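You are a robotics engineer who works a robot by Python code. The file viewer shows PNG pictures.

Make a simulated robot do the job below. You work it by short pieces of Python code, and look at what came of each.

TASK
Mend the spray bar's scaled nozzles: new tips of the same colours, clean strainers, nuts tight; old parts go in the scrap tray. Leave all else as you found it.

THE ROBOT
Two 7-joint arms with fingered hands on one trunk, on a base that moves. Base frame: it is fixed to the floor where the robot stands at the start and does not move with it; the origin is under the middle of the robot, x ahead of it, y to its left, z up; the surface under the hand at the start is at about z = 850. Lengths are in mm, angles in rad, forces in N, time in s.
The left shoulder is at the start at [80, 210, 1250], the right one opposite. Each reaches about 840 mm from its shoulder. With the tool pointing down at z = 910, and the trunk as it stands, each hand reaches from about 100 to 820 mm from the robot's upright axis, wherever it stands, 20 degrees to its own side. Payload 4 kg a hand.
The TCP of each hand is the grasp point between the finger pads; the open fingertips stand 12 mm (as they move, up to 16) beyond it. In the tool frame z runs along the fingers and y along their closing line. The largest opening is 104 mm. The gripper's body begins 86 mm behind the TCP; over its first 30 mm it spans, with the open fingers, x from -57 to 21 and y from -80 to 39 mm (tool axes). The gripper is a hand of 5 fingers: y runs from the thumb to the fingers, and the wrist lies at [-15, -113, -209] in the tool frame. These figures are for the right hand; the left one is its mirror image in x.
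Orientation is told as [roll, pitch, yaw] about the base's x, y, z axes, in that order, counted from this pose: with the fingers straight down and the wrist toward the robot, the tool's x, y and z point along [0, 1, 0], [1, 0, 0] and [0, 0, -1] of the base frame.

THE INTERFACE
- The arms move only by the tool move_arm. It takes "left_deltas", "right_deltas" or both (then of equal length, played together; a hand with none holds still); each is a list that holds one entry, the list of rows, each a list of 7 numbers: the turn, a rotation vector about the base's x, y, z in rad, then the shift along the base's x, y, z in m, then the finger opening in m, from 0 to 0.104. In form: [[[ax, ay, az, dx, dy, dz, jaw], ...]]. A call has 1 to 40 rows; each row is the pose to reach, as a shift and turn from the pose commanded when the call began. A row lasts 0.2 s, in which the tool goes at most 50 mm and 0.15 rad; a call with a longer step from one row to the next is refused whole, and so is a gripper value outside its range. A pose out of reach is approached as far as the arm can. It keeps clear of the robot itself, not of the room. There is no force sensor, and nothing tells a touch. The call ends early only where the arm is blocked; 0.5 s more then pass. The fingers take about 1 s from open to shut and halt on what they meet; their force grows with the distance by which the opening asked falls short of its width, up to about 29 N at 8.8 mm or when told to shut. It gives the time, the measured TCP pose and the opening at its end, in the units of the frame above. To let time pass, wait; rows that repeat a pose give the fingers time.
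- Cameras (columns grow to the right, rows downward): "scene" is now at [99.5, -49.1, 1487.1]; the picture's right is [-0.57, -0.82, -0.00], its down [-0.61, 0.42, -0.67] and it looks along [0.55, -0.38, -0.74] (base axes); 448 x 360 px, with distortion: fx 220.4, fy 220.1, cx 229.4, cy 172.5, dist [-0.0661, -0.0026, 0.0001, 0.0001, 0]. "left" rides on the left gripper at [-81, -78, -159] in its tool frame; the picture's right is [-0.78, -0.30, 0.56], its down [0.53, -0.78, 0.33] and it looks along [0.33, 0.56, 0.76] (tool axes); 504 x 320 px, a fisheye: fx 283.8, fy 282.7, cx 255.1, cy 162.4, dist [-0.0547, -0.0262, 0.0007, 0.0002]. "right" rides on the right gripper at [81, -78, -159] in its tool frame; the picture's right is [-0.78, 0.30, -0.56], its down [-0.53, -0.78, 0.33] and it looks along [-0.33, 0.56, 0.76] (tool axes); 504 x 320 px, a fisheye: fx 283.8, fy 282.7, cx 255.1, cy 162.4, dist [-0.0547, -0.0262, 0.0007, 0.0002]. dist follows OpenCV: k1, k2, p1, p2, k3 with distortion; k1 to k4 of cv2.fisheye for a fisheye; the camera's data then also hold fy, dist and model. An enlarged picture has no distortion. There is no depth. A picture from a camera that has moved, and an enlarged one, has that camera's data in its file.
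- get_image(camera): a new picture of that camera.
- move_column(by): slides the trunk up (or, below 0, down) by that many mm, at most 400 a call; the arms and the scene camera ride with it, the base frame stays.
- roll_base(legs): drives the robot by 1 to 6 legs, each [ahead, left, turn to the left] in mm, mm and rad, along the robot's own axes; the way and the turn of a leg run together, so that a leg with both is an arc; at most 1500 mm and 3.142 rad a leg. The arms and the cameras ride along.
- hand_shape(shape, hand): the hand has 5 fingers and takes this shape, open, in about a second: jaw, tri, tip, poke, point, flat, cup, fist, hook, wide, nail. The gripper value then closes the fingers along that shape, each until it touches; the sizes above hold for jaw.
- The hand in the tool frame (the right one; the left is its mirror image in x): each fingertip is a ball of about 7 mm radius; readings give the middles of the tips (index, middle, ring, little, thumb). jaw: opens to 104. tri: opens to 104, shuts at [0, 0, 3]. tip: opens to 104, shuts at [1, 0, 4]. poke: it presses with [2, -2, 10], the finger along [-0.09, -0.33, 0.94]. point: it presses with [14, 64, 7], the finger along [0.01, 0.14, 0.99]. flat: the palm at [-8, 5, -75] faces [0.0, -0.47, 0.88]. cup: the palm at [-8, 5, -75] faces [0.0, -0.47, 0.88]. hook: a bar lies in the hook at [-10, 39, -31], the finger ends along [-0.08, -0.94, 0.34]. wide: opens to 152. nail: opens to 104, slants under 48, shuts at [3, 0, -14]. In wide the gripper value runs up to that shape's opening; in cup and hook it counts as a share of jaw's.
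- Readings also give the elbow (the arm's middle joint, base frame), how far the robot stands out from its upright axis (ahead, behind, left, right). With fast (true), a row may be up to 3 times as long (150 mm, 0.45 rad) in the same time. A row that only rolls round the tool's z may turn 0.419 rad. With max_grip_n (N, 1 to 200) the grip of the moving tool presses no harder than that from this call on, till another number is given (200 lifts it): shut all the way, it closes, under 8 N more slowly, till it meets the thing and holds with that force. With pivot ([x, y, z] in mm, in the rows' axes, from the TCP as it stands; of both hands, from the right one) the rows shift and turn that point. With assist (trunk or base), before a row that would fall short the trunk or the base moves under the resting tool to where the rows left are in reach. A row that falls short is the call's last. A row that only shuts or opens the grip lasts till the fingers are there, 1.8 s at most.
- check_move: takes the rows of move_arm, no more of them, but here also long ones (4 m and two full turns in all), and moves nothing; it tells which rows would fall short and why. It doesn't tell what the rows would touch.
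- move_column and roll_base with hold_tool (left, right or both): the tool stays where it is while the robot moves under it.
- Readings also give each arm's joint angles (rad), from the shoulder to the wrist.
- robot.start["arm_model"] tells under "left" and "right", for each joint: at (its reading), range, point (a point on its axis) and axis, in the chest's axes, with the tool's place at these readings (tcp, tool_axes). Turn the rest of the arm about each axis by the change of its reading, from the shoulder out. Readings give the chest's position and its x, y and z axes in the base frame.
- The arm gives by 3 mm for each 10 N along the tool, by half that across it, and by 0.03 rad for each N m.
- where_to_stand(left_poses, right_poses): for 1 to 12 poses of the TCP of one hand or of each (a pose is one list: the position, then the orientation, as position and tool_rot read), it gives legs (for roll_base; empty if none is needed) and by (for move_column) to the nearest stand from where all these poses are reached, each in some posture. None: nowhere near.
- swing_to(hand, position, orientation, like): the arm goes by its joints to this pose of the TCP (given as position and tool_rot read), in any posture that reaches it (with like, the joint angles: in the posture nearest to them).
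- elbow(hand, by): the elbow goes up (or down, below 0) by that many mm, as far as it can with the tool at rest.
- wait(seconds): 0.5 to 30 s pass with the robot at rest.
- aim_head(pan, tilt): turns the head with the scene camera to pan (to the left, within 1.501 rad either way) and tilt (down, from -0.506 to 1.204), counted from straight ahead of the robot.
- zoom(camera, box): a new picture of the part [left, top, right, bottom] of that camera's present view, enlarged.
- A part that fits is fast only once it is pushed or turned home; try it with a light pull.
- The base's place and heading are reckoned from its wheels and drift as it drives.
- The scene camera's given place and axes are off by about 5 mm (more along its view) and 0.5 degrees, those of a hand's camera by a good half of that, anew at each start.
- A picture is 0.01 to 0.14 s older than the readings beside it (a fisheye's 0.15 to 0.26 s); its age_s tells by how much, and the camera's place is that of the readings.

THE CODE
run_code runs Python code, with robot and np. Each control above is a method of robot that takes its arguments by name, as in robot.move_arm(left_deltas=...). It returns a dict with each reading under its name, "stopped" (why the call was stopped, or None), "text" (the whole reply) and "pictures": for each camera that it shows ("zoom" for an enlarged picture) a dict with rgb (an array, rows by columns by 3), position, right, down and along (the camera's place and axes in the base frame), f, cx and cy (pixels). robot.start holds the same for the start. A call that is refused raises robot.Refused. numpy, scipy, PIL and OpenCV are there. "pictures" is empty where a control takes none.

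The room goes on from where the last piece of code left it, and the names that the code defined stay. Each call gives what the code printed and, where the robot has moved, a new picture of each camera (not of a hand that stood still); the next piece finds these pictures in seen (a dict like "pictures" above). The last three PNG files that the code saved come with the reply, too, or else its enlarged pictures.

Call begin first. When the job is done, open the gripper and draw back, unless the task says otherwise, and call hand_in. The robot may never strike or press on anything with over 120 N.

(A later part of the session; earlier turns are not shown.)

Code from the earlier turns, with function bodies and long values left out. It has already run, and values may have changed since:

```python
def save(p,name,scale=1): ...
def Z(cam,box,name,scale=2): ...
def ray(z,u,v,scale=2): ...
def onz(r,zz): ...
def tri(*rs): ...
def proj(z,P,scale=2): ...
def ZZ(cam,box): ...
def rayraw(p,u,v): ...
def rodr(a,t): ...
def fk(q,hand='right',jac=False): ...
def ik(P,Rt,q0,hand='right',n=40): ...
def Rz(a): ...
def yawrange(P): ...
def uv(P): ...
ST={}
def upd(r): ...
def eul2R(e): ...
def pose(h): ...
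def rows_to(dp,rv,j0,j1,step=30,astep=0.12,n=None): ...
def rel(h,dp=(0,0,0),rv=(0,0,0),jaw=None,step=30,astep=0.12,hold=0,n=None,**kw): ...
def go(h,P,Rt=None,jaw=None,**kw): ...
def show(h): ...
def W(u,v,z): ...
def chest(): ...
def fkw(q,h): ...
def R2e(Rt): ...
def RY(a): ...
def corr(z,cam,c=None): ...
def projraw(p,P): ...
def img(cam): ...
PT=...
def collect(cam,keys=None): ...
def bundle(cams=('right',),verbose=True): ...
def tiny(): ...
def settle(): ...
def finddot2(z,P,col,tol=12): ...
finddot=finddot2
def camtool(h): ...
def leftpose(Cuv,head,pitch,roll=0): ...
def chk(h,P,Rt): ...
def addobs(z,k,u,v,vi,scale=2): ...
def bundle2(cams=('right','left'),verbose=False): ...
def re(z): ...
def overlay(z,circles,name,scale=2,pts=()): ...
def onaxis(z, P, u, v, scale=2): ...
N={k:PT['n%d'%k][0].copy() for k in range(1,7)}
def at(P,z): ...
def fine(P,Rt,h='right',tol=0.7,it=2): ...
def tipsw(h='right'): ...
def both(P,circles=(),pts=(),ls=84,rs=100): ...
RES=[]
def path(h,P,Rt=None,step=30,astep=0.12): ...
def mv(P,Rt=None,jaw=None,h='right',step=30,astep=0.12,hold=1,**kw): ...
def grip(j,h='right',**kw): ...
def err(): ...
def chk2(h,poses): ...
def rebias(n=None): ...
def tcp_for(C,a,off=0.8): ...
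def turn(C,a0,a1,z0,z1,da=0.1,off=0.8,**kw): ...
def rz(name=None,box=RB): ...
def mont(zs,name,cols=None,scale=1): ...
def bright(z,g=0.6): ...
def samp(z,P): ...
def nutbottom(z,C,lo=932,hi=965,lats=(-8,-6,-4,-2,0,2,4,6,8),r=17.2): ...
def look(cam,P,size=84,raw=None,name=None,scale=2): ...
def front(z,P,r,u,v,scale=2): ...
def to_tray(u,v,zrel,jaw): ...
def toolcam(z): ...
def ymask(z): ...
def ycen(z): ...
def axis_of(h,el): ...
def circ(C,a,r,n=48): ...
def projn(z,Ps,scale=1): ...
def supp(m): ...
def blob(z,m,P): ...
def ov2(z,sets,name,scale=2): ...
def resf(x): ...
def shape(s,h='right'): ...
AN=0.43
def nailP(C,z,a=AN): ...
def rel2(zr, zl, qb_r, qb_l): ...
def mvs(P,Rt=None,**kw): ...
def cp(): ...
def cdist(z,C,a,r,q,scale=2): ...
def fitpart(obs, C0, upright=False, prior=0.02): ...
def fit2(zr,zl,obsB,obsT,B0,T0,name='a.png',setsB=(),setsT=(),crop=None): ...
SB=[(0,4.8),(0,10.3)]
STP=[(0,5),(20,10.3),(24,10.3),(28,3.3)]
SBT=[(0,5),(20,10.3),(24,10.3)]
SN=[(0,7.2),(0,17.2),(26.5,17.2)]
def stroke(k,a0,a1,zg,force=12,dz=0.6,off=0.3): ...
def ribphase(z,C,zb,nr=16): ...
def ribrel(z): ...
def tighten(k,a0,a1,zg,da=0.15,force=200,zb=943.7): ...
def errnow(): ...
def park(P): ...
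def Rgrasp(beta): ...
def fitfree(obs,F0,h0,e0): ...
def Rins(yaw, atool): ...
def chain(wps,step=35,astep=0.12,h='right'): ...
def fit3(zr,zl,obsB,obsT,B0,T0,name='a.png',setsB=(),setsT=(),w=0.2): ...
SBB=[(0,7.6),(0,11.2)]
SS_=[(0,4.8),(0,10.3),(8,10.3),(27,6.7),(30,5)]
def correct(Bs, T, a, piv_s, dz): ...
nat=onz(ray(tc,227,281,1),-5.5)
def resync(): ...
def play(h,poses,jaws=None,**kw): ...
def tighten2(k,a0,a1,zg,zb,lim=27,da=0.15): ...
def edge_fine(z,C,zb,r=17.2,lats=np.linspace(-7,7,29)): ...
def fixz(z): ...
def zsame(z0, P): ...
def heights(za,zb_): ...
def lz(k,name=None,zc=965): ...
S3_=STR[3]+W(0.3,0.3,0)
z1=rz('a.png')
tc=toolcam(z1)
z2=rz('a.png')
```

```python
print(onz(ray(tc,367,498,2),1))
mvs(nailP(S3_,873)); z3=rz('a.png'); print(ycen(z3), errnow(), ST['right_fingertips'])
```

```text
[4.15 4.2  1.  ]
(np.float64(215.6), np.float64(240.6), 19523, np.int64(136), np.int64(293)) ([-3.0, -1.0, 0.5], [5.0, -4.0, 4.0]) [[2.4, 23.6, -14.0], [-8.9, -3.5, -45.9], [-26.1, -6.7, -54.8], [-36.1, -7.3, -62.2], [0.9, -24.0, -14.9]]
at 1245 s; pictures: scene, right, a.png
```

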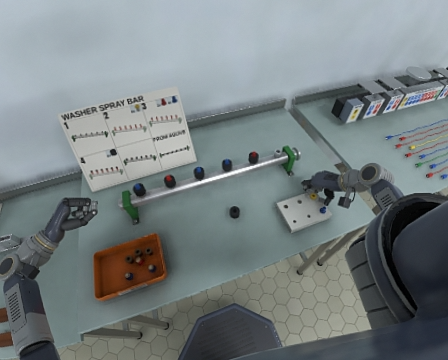

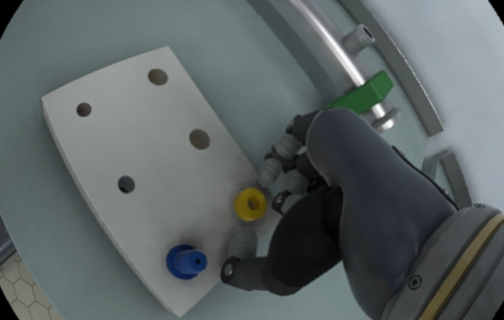

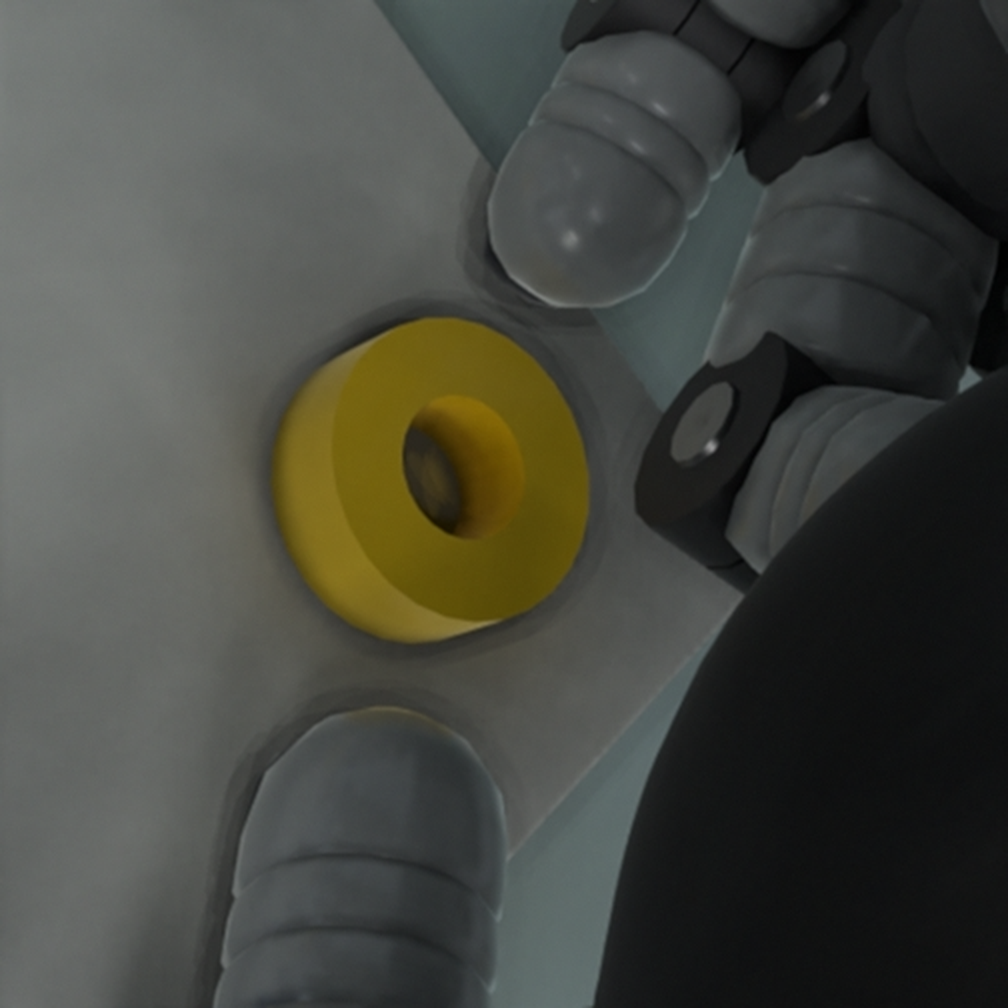

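```python
q=onz(ray(tc,463,467,2),-11); print(q)
q_des=onz(ray(tc,241,242,1),-16.5)
sh=np.array([q[0]-q_des[0],q[1]-q_des[1],0]); print(sh)
print([ (s, np.round(proj(tc,np.array([q[0],q[1],s]),1),1)) for s in (-11,-14,-16.5)])
```

```text
[  3.85   4.01 -11.  ]
[-1.03  3.26  0.  ]
[(-11, array([231.2, 233.2])), (-14, array([243.7, 228.6])), (-16.5, array([254.3, 224.6]))]
at 1245 s; pictures: none, as the robot has not moved
```

```python
P=cp()+RY(AN)@sh
mvs(P); z3=rz(); print(ycen(z3))
mvs(at(P,869.5)); z4=rz(); print(ycen(z4), ST['right_fingertips'][0],ST['right_fingertips'][4],errnow())
mvs(at(P,867.5)); z5=rz('a.png'); print(ycen(z5), ST['right_fingertips'][0],ST['right_fingertips'][4],errnow())
```

```text
(np.float64(204.6), np.float64(258.8), 20174, np.int64(124), np.int64(284))
(np.float64(215.3), np.float64(258.5), 20777, np.int64(134), np.int64(295)) [2.4, 23.6, -14.0] [0.9, -24.0, -14.9] ([-2.8, 0.2, 0.6], [5.0, -4.0, 4.0])
(np.float64(221.1), np.float64(264.9), 21058, np.int64(139), np.int64(302)) [2.0, 23.2, -13.7] [0.9, -24.0, -14.9] ([-2.0, -0.4, 1.3], [5.0, -6.0, 4.0])
at 1248 s; pictures: scene, right, a.png
```

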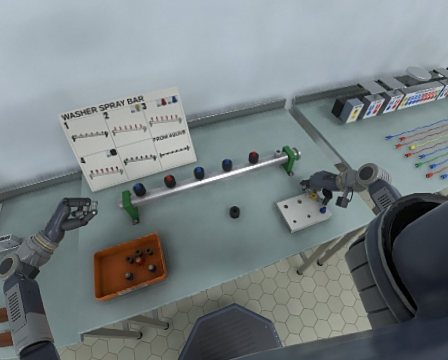

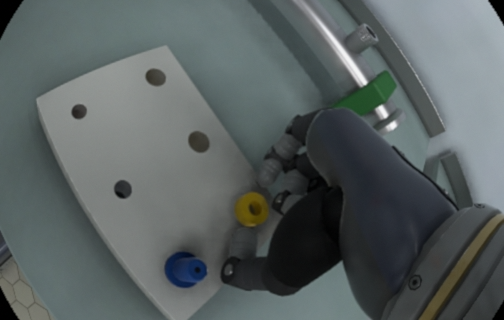

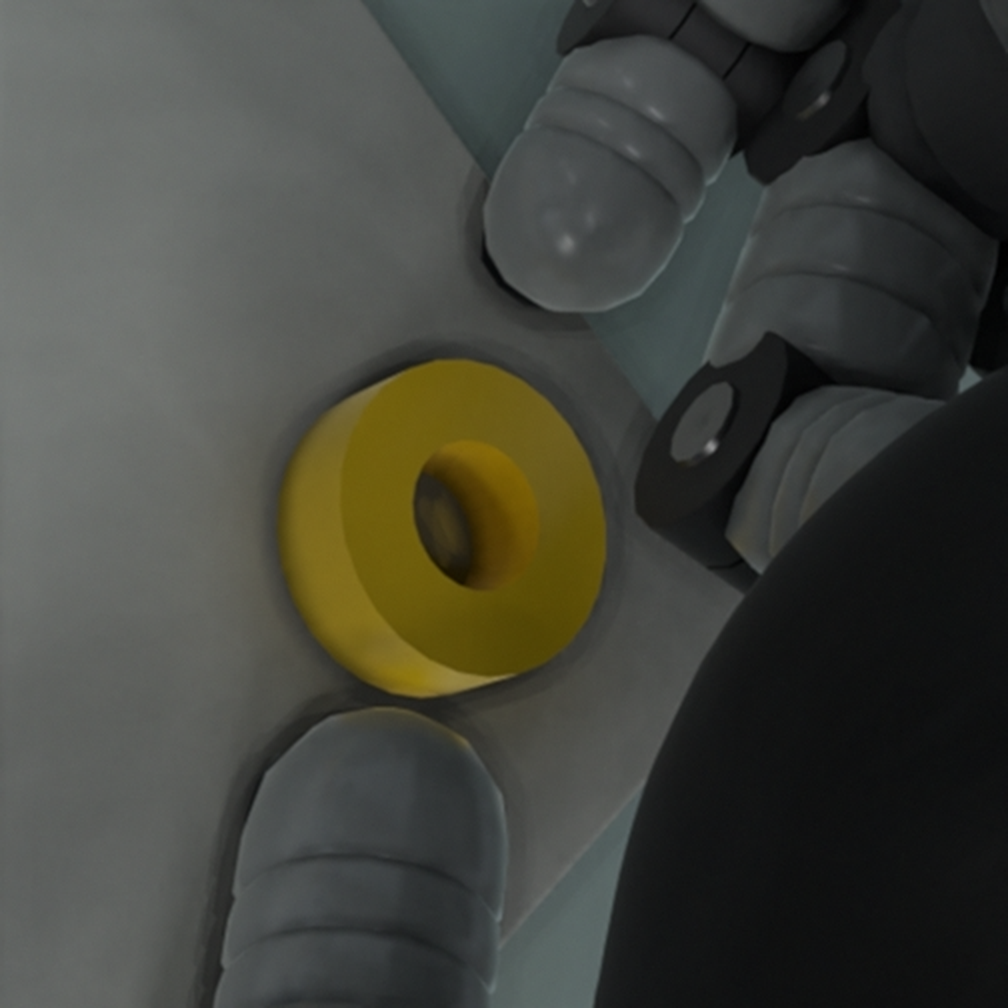

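```python
q=onz(ray(tc,476,515,2),-15.5); q_des=onz(ray(tc,241,242,1),-15.5); sh=np.array([q[0]-q_des[0],q[1]-q_des[1],0]); print(q,sh)
mv(at(P,871)); P=P+RY(AN)@(sh*np.array([0.8,0.7,0])); mvs(at(P,871))
mvs(at(P,868)); z5=rz('a.png'); print(ycen(z5), ST['right_fingertips'][0],ST['right_fingertips'][4],errnow())
```

```text
[  4.07  -0.88 -15.5 ] [-0.28 -2.16  0.  ]
(np.float64(219.4), np.float64(257.6), 20987, np.int64(138), np.int64(300)) [1.8, 22.6, -13.8] [0.9, -24.0, -14.9] ([-0.2, 0.7, 1.2], [5.0, -6.0, 5.0])
at 1251 s; pictures: scene, a.png
```

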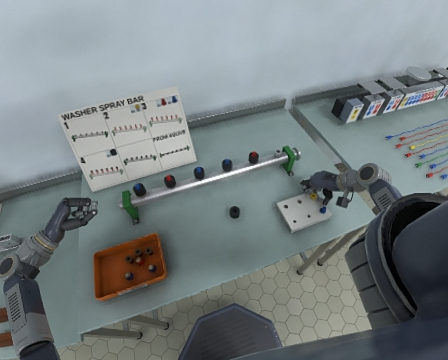

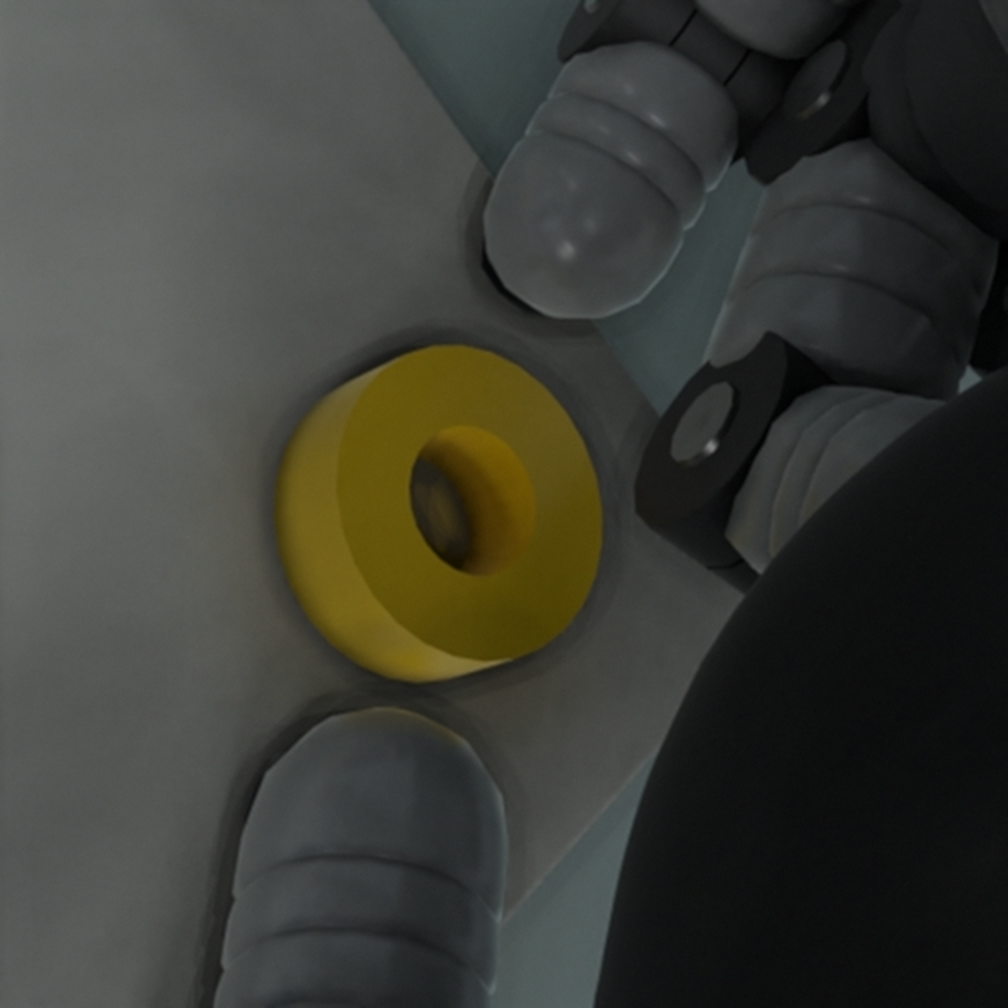

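```python
grip(0,max_grip_n=5); settle(); print(ST['right_opening'],ST['right_fingertips'][0],ST['right_fingertips'][4],errnow()); za_=rz(); print(ycen(za_))
mvs(at(P,878),step=5); zb2=rz(); print(ycen(zb2),ST['right_opening'],ST['right_fingertips'][0],ST['right_fingertips'][4])
mont([za_['rgb'],zb2['rgb']],'a.png'); look('scene',S3_,48,name='b.png')
```

```text
14.4 [2.0, 13.6, -14.4] [2.7, -16.1, -15.1] ([-0.4, 0.5, 1.2], [6.0, -6.0, 5.0])
(np.float64(219.4), np.float64(246.6), 17629, np.int64(137), np.int64(300))
(np.float64(214.4), np.float64(248.2), 17273, np.int64(133), np.int64(295)) 13.7 [3.1, 13.5, -13.0] [2.7, -16.1, -15.1]
at 1254 s; pictures: scene, right, a.png, b.png
```

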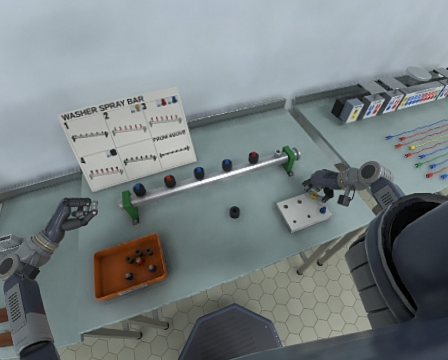

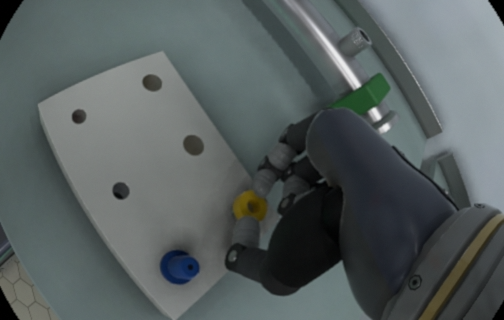

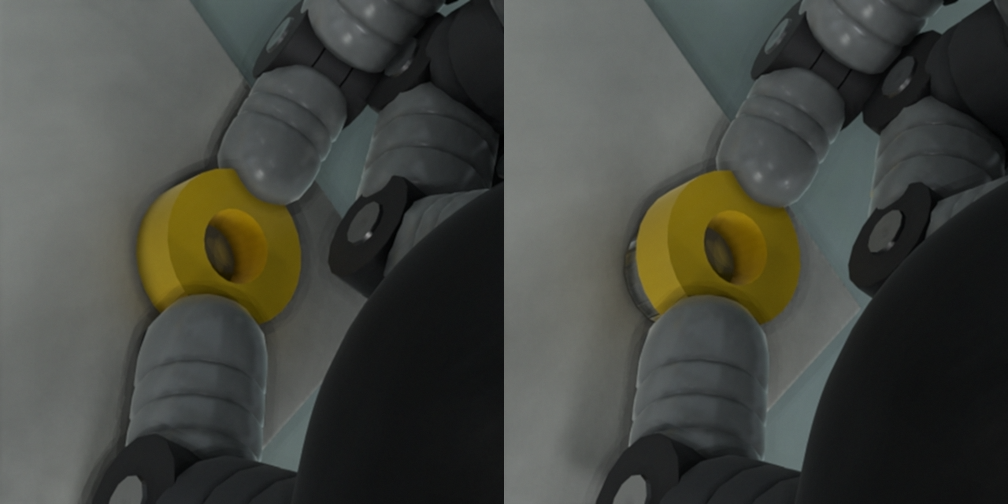

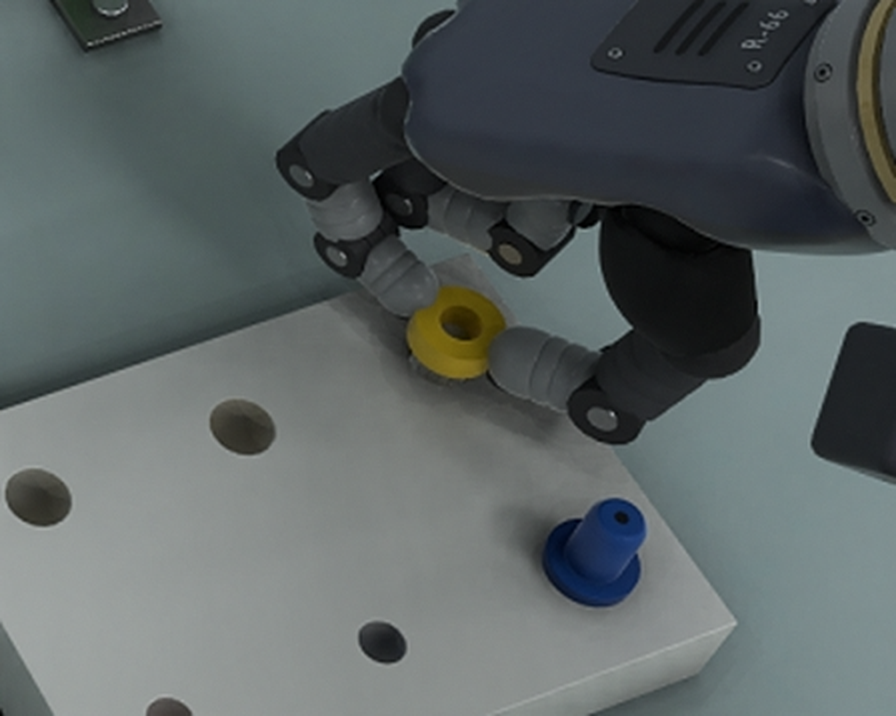

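```python
mvs(at(P,910),step=8); z=rz(); print(ycen(z),ST['right_opening'])
mvs(at(P,1000),step=20); z=rz(); print(ycen(z),ST['right_opening'])
mv(nailP(N[6],1000),step=25); mvs(nailP(N[6],979),step=10)
r1=rz('a.png'); print(ycen(r1),ST['right_opening'],errnow())
z1=lz(6,'b.png',zc=972); s1=look('scene',at(N[6],970),40,name='c.png')
```

```text
(np.float64(215.0), np.float64(248.1), 17016, np.int64(134), np.int64(295)) 13.7
(np.float64(216.6), np.float64(249.6), 17319, np.int64(135), np.int64(297)) 14.0
(np.float64(216.4), np.float64(249.8), 17387, np.int64(135), np.int64(297)) 14.0 ([0.4, 0.1, 0.3], [2.0, -4.0, 5.0])
at 1261 s; pictures: scene, right, a.png, b.png, c.png
```

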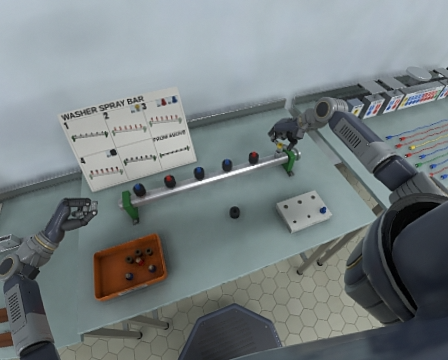

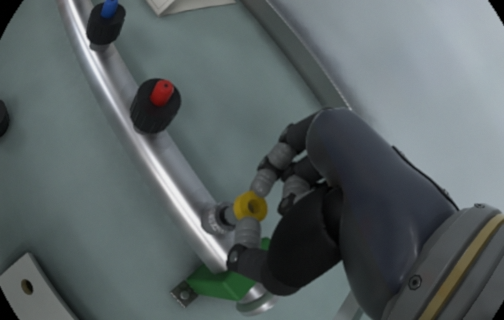

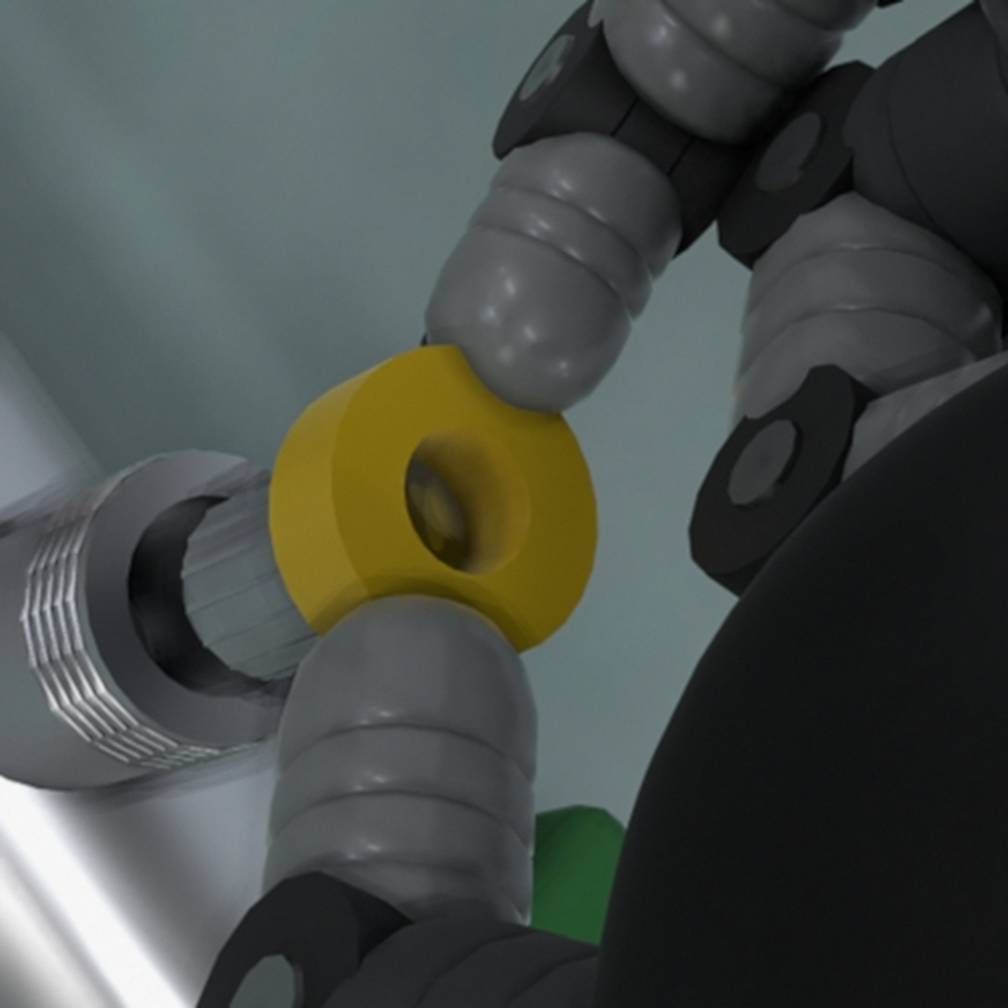

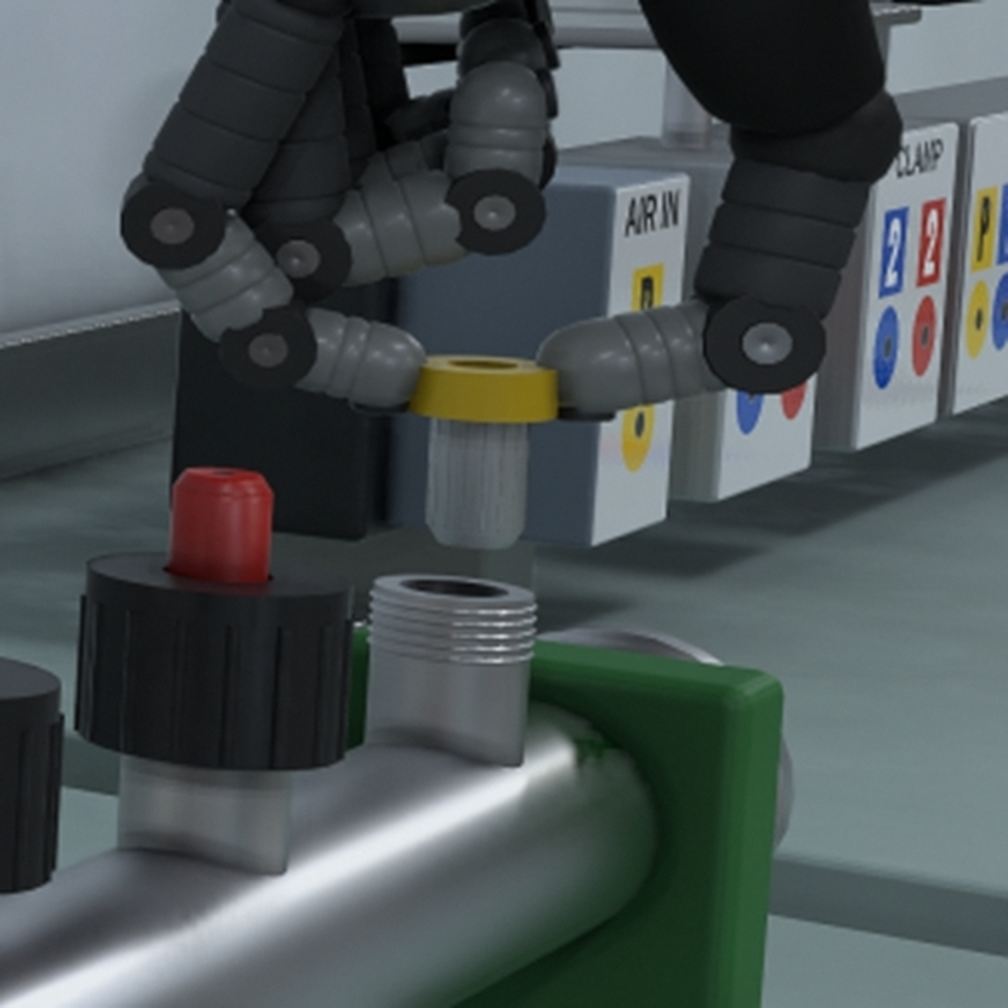

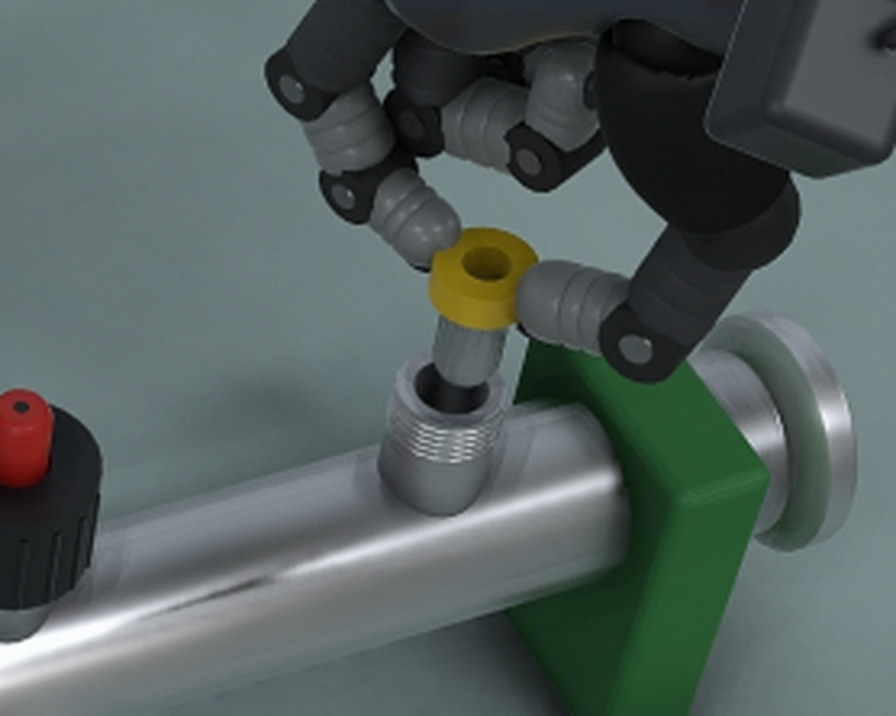

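```python
print(SBB,SS_,SB,STP,SBT,SN)
Bs,T,a=fit3(s1,z1,[('r',0,0,(451,388)),('l',0,0,(454,588))],
   [('r',0,0,(486,263)),('l',0,0,(485,364)),('l',22,7,(425,518)),('l',22,7,(526,522)),('r',22,7,(432,350)),('r',22,7,(501,364))],at(N[6],954),at(N[6],993),'a.png',SBB,SS_)
```

```text
[(0, 7.6), (0, 11.2)] [(0, 4.8), (0, 10.3), (8, 10.3), (27, 6.7), (30, 5)] [(0, 4.8), (0, 10.3)] [(0, 5), (20, 10.3), (24, 10.3), (28, 3.3)] [(0, 5), (20, 10.3), (24, 10.3)] [(0, 7.2), (0, 17.2), (26.5, 17.2)]
B [ 758.85 -449.67  956.61] T-B [-1.89  0.19 35.79] tilt deg [-2.29  1.23] camoff [  4.15  -5.65 -15.73] res [ 0. -1.  0.  1.  1.  3. -3. 15. 10.  7.  0.  2.]
at 1261 s; pictures: a.png
```

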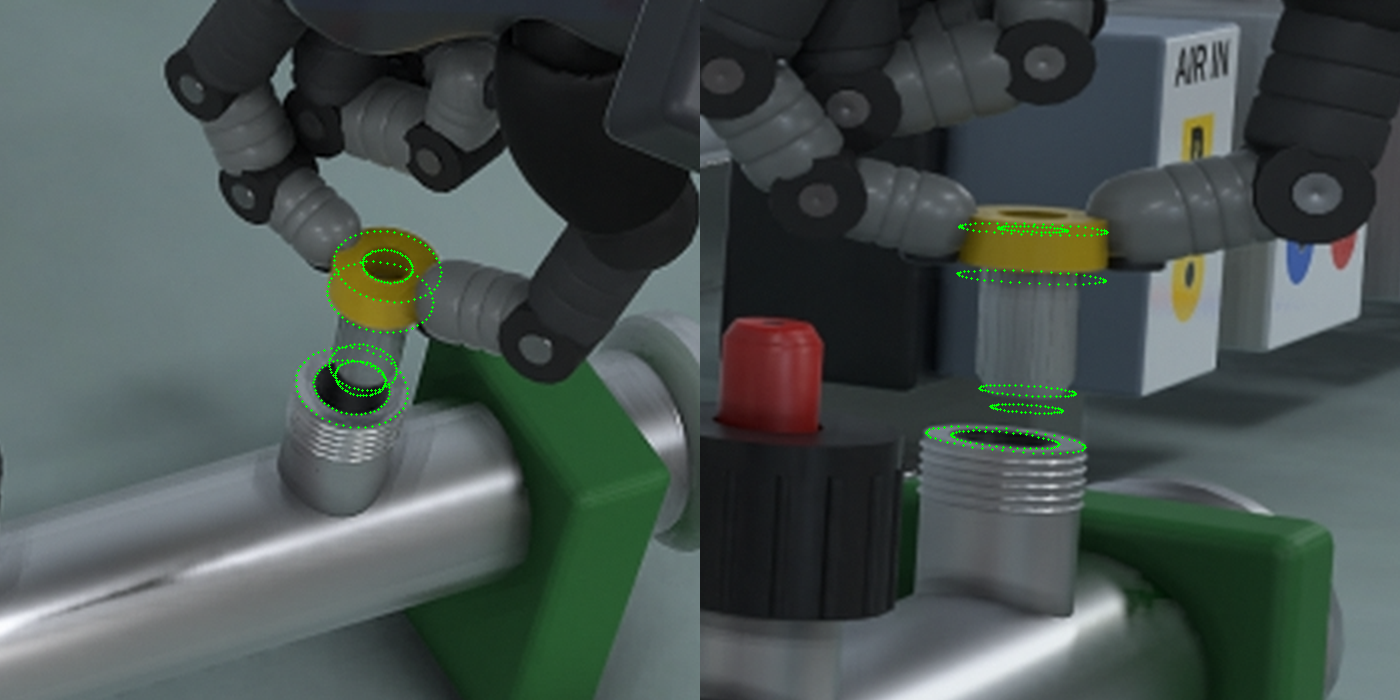

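```python
Bs,T,a=fit3(s1,z1,[('r',0,0,(451,388)),('l',0,0,(454,588))],
   [('r',0,0,(486,263)),('l',0,0,(485,364)),('l',27,6.7,(425,520)),('l',27,6.7,(526,526)),('r',27,6.7,(432,352)),('r',27,6.7,(501,364))],at(N[6],954),at(N[6],993),'a.png',SBB,SS_)
Bs2,T2,a2=fit2(r1,z1,[('r',0,7.6,(130,590)),('r',0,7.6,(190,497)),('r',0,7.6,(175,680)),('r',0,7.6,(245,697)),('r',0,11.2,(83,590)),('r',0,11.2,(190,450)),('l',0,0,(454,588))],
   [('r',0,0,(467,502)),('l',0,0,(485,364)),('l',27,6.7,(425,520)),('l',27,6.7,(526,526)),('r',8,10.3,(270,510)),('r',27,6.7,(182,580)),('r',27,6.7,(240,672))],at(N[6],954),at(N[6],993),'b.png',SBB,SS_)
print(uv(T+a*30-Bs),uv(T2+a2*30-Bs2))
```

```text
B [ 759.73 -452.43  956.27] T-B [-2.49  1.2  38.46] tilt deg [ 0.16 -2.61] camoff [-1.07  0.6  -5.36] res [ 0. -0. -0.  0. -0.  0. -0. -0.  3.  3.  2.  1.]
B [ 759.29 -450.66  956.84] T-B [-2.6   1.08 38.12] tilt deg [-0.17 -1.33] camoff [ 2.49  0.23 -2.22] res [-2.  2. -1.  4.  2.  2. -0. -1.  1. -0.  0. -0.  3.  3. -1.  0.  0.]
[-2.41 -0.17  8.49] [-2.69  0.39  8.12]
at 1261 s; pictures: a.png, b.png
```

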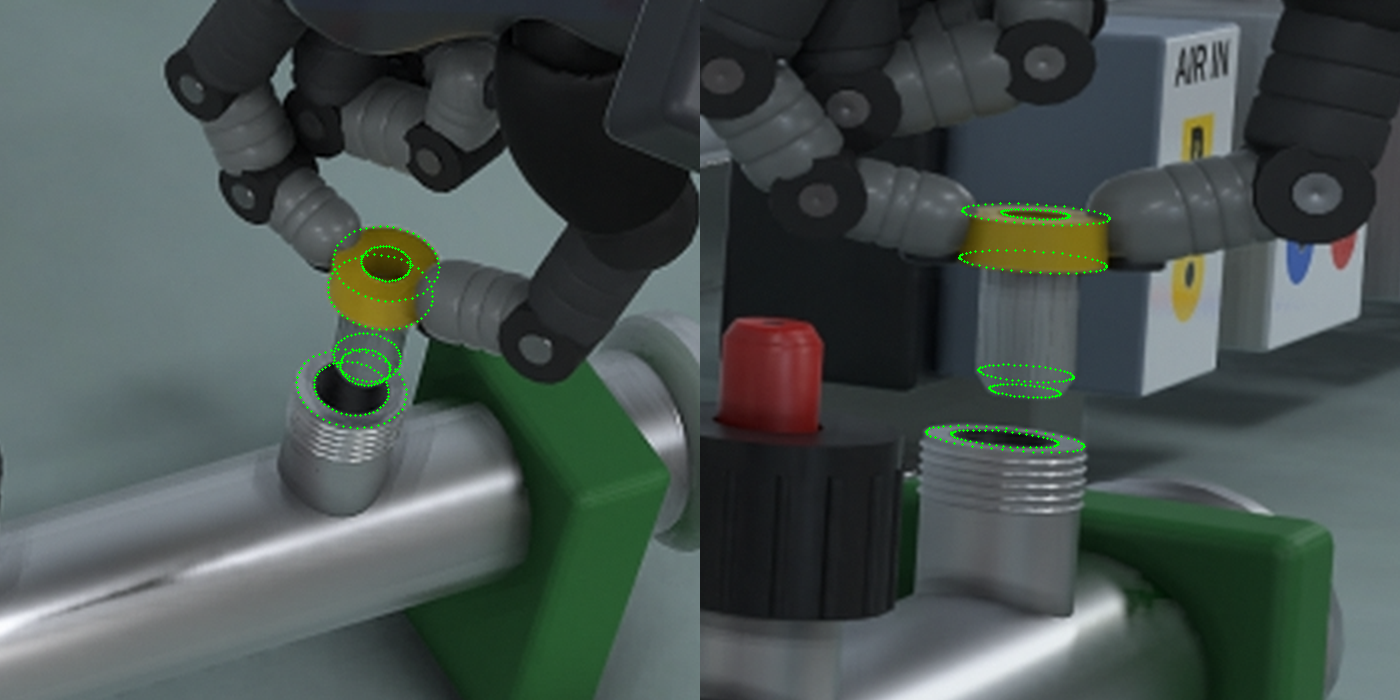

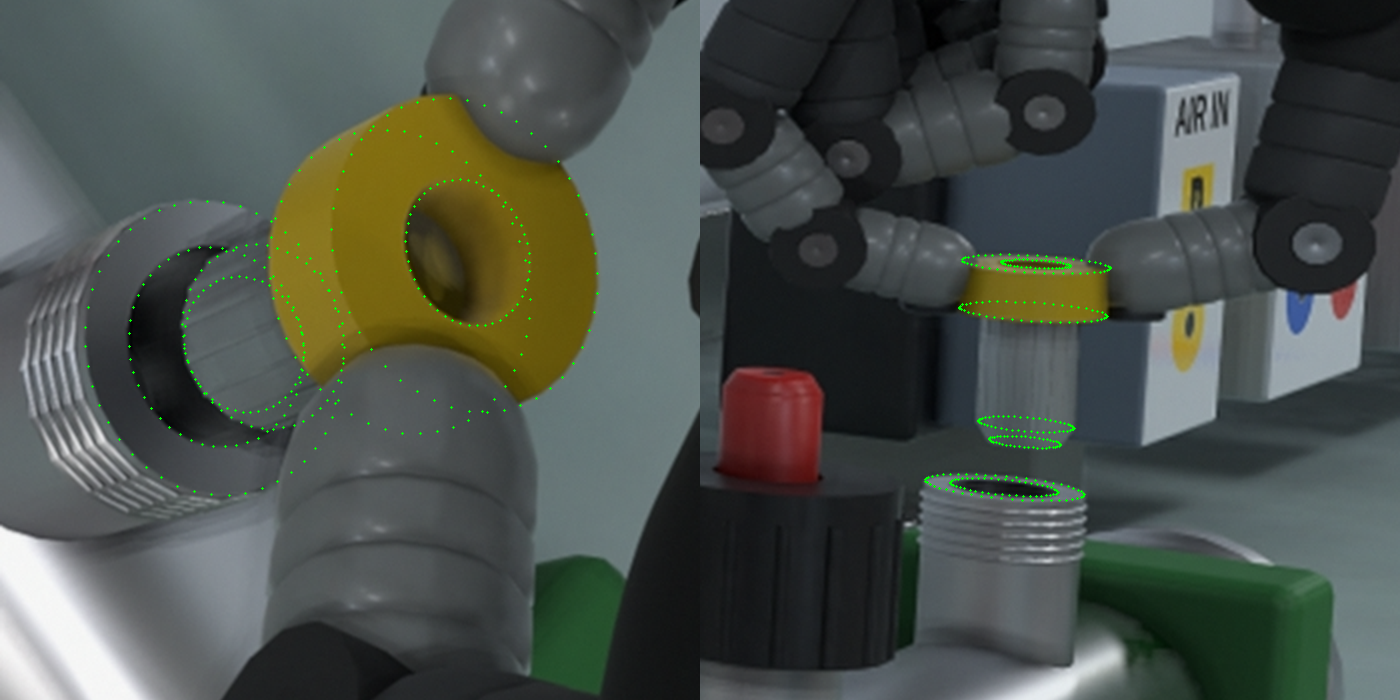

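```python
P=cp()+W(2.6,-0.5,0)
mvs(at(P,974),step=5)
ra=rz(); la=lz(6,zc=972)
mvs(at(P,968),step=3)
r1=rz(); print(ycen(r1),ST['right_opening'],errnow())
z1=lz(6,zc=972)
mont([ra['rgb'],la['rgb']],'a.png'); mont([r1['rgb'],z1['rgb']],'b.png')
```

```text
(np.float64(216.0), np.float64(249.8), 17367, np.int64(135), np.int64(296)) 14.0 ([0.0, 1.2, -0.7], [2.0, -4.0, 5.0])
at 1264 s; pictures: scene, right, a.png, b.png
```

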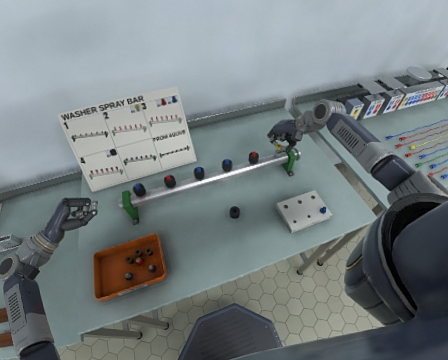

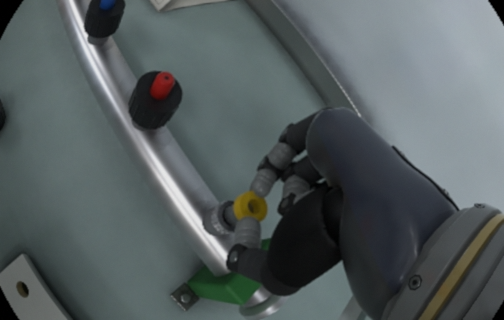

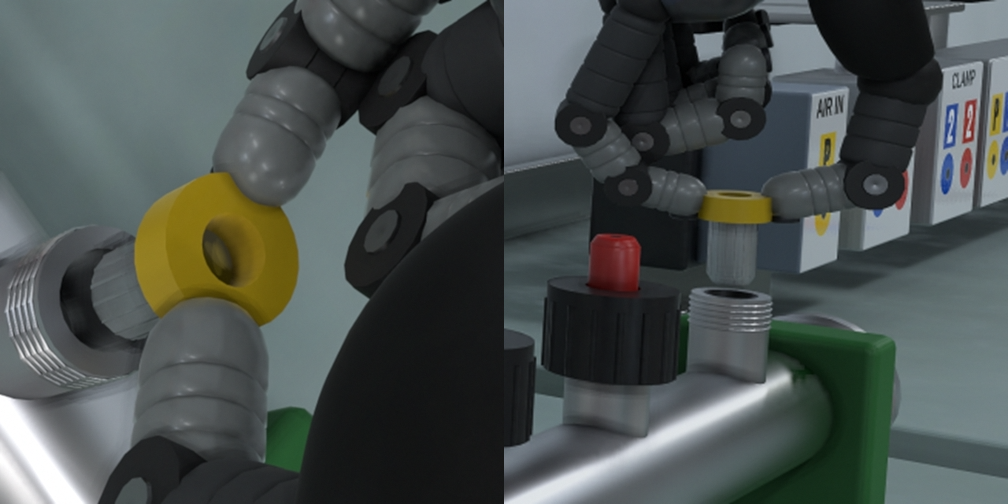

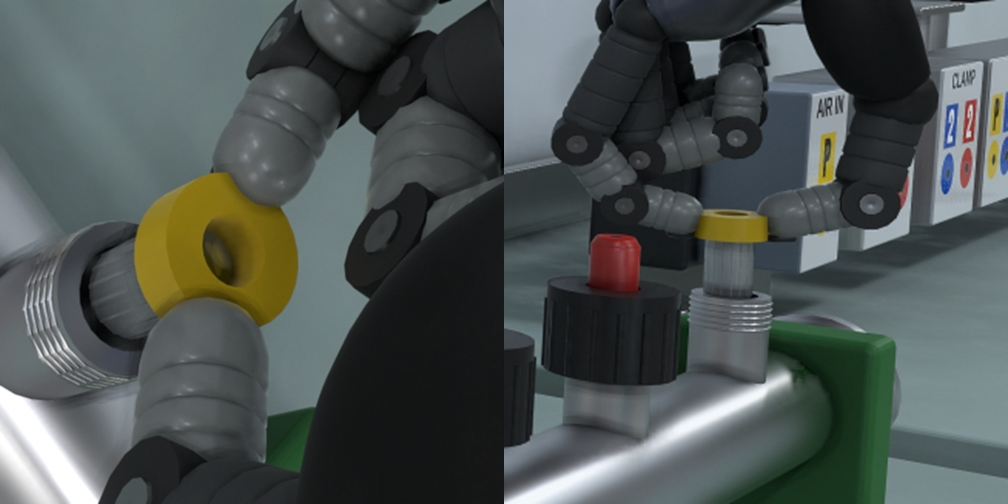

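```python
mvs(at(P,957),step=3); ra=rz(); la=lz(6,zc=972); print(ycen(ra),ST['right_opening'],errnow())
mvs(at(P,949.3),step=3); r1=rz(); z1=lz(6,zc=972); print(ycen(r1),ST['right_opening'],errnow(),ST['right_fingertips'][0],ST['right_fingertips'][4])
mont([ra['rgb'],la['rgb']],'a.png'); mont([r1['rgb'],z1['rgb']],'b.png'); save(z1,'c.png',2)
```

```text
(np.float64(215.4), np.float64(249.8), 17519, np.int64(133), np.int64(296)) 14.0 ([-0.4, 1.5, -0.3], [2.0, -4.0, 5.0])
(np.float64(208.8), np.float64(250.3), 18683, np.int64(122), np.int64(294)) 14.1 ([0.7, -0.5, 0.4], [2.0, -4.0, 5.0]) [3.3, 14.1, -14.4] [3.2, -15.5, -14.8]
at 1267 s; pictures: scene, right, a.png, b.png, c.png
```

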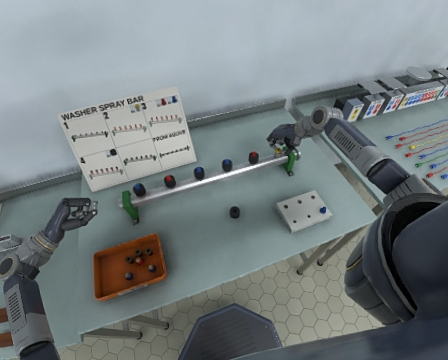

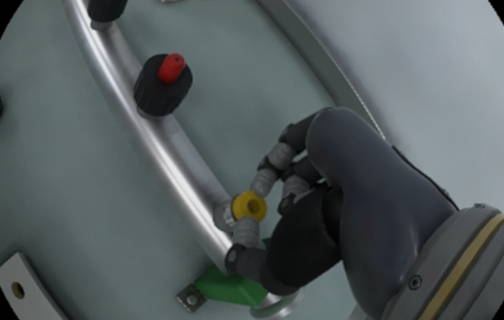

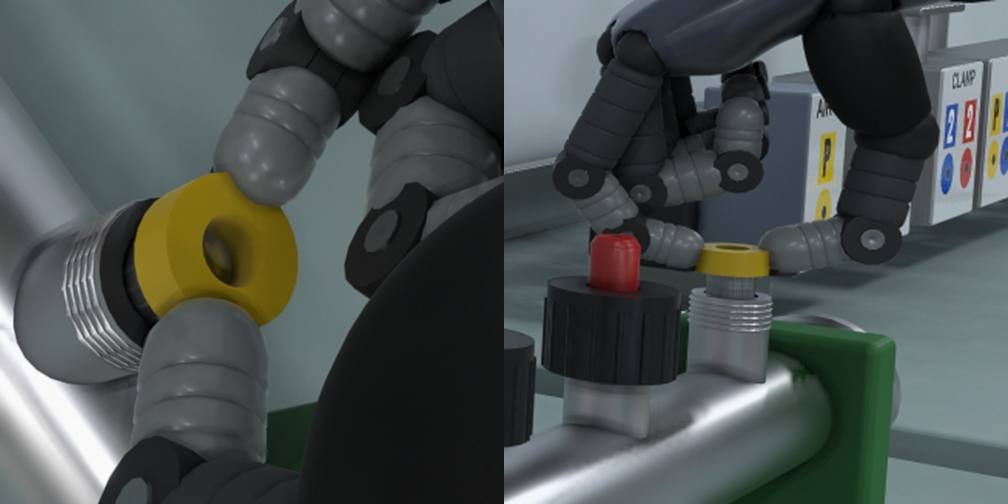

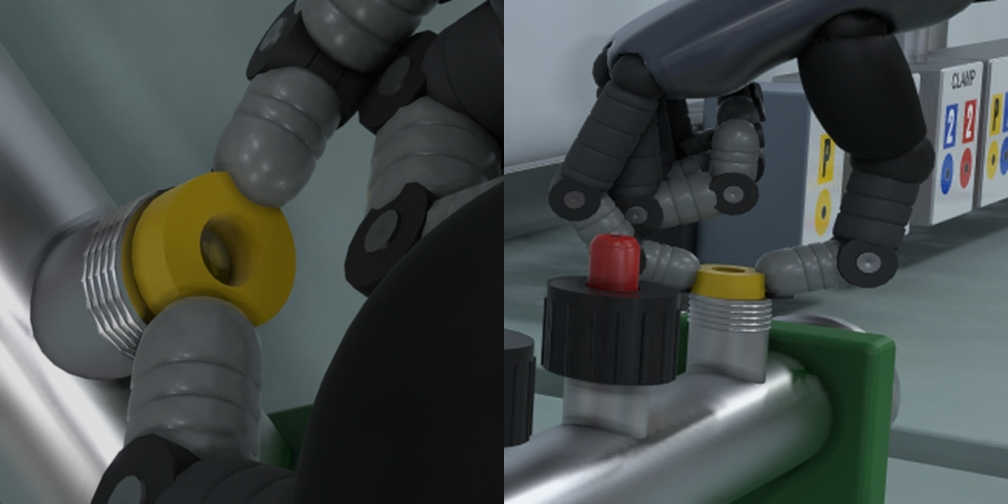

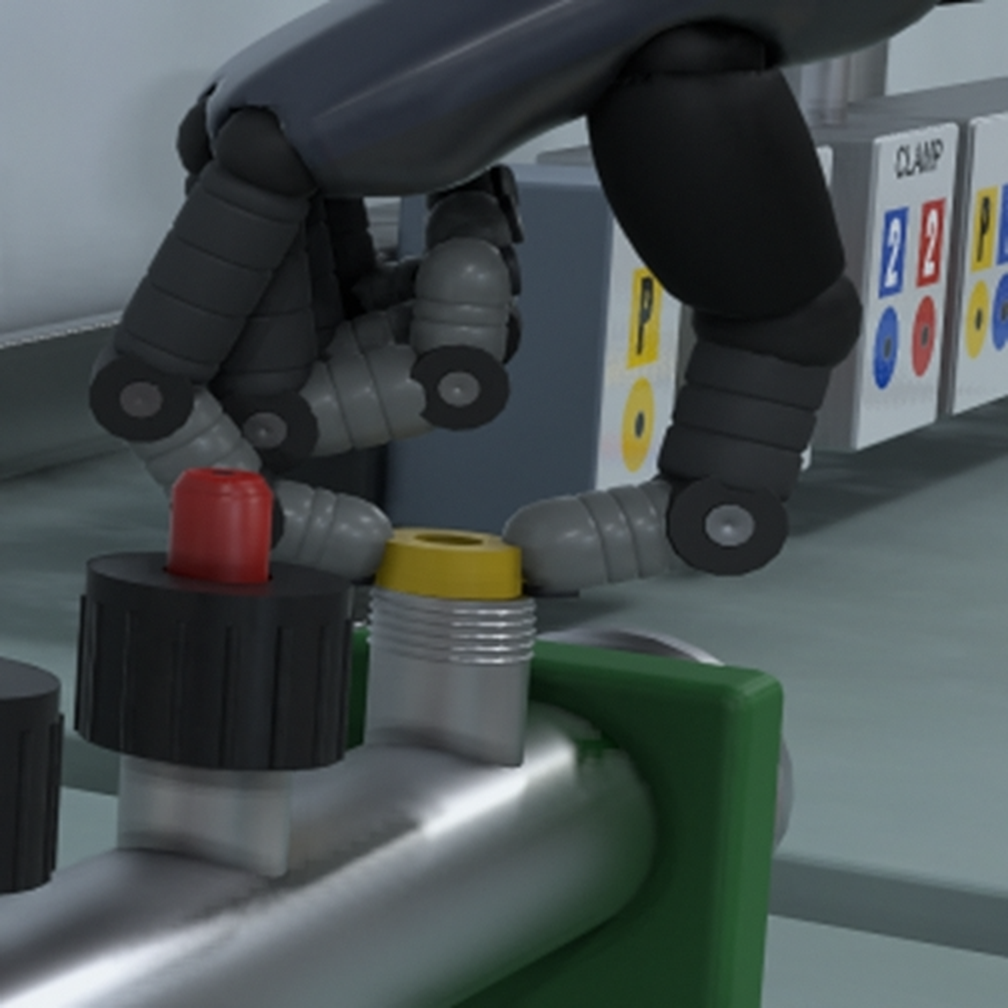

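```python
mvs(at(P,948.6),step=3); grip(32); settle()
mvs(at(P,985),step=10); r1=rz(); z1=lz(6,zc=972); mont([r1['rgb'],z1['rgb']],'a.png')
mv(at(P,1020))
T3=PT['tb3'][0]; print(uv(T3),nat)
mv(at(T3,1020),RY(0.4)); shape('tri'); grip(26,max_grip_n=4)
mvs(at(T3,925)); r2=rz('b.png'); print(errnow(),ST['right_elbow'],ST['right_opening'])
d=finddot(r2,T3,'b'); print(d)
```

```text
[ 517.92 -509.1   900.63] [-0.8   0.28 -5.5 ]
([-2.4, 0.4, 0.8], [-1.0, -2.0, 4.0]) [76.8, -417.6, 1026.2] 25.4
(array([114.9 , 304.55]), np.float64(6.362905551223024))
at 1280 s; pictures: scene, right, a.png, b.png
```

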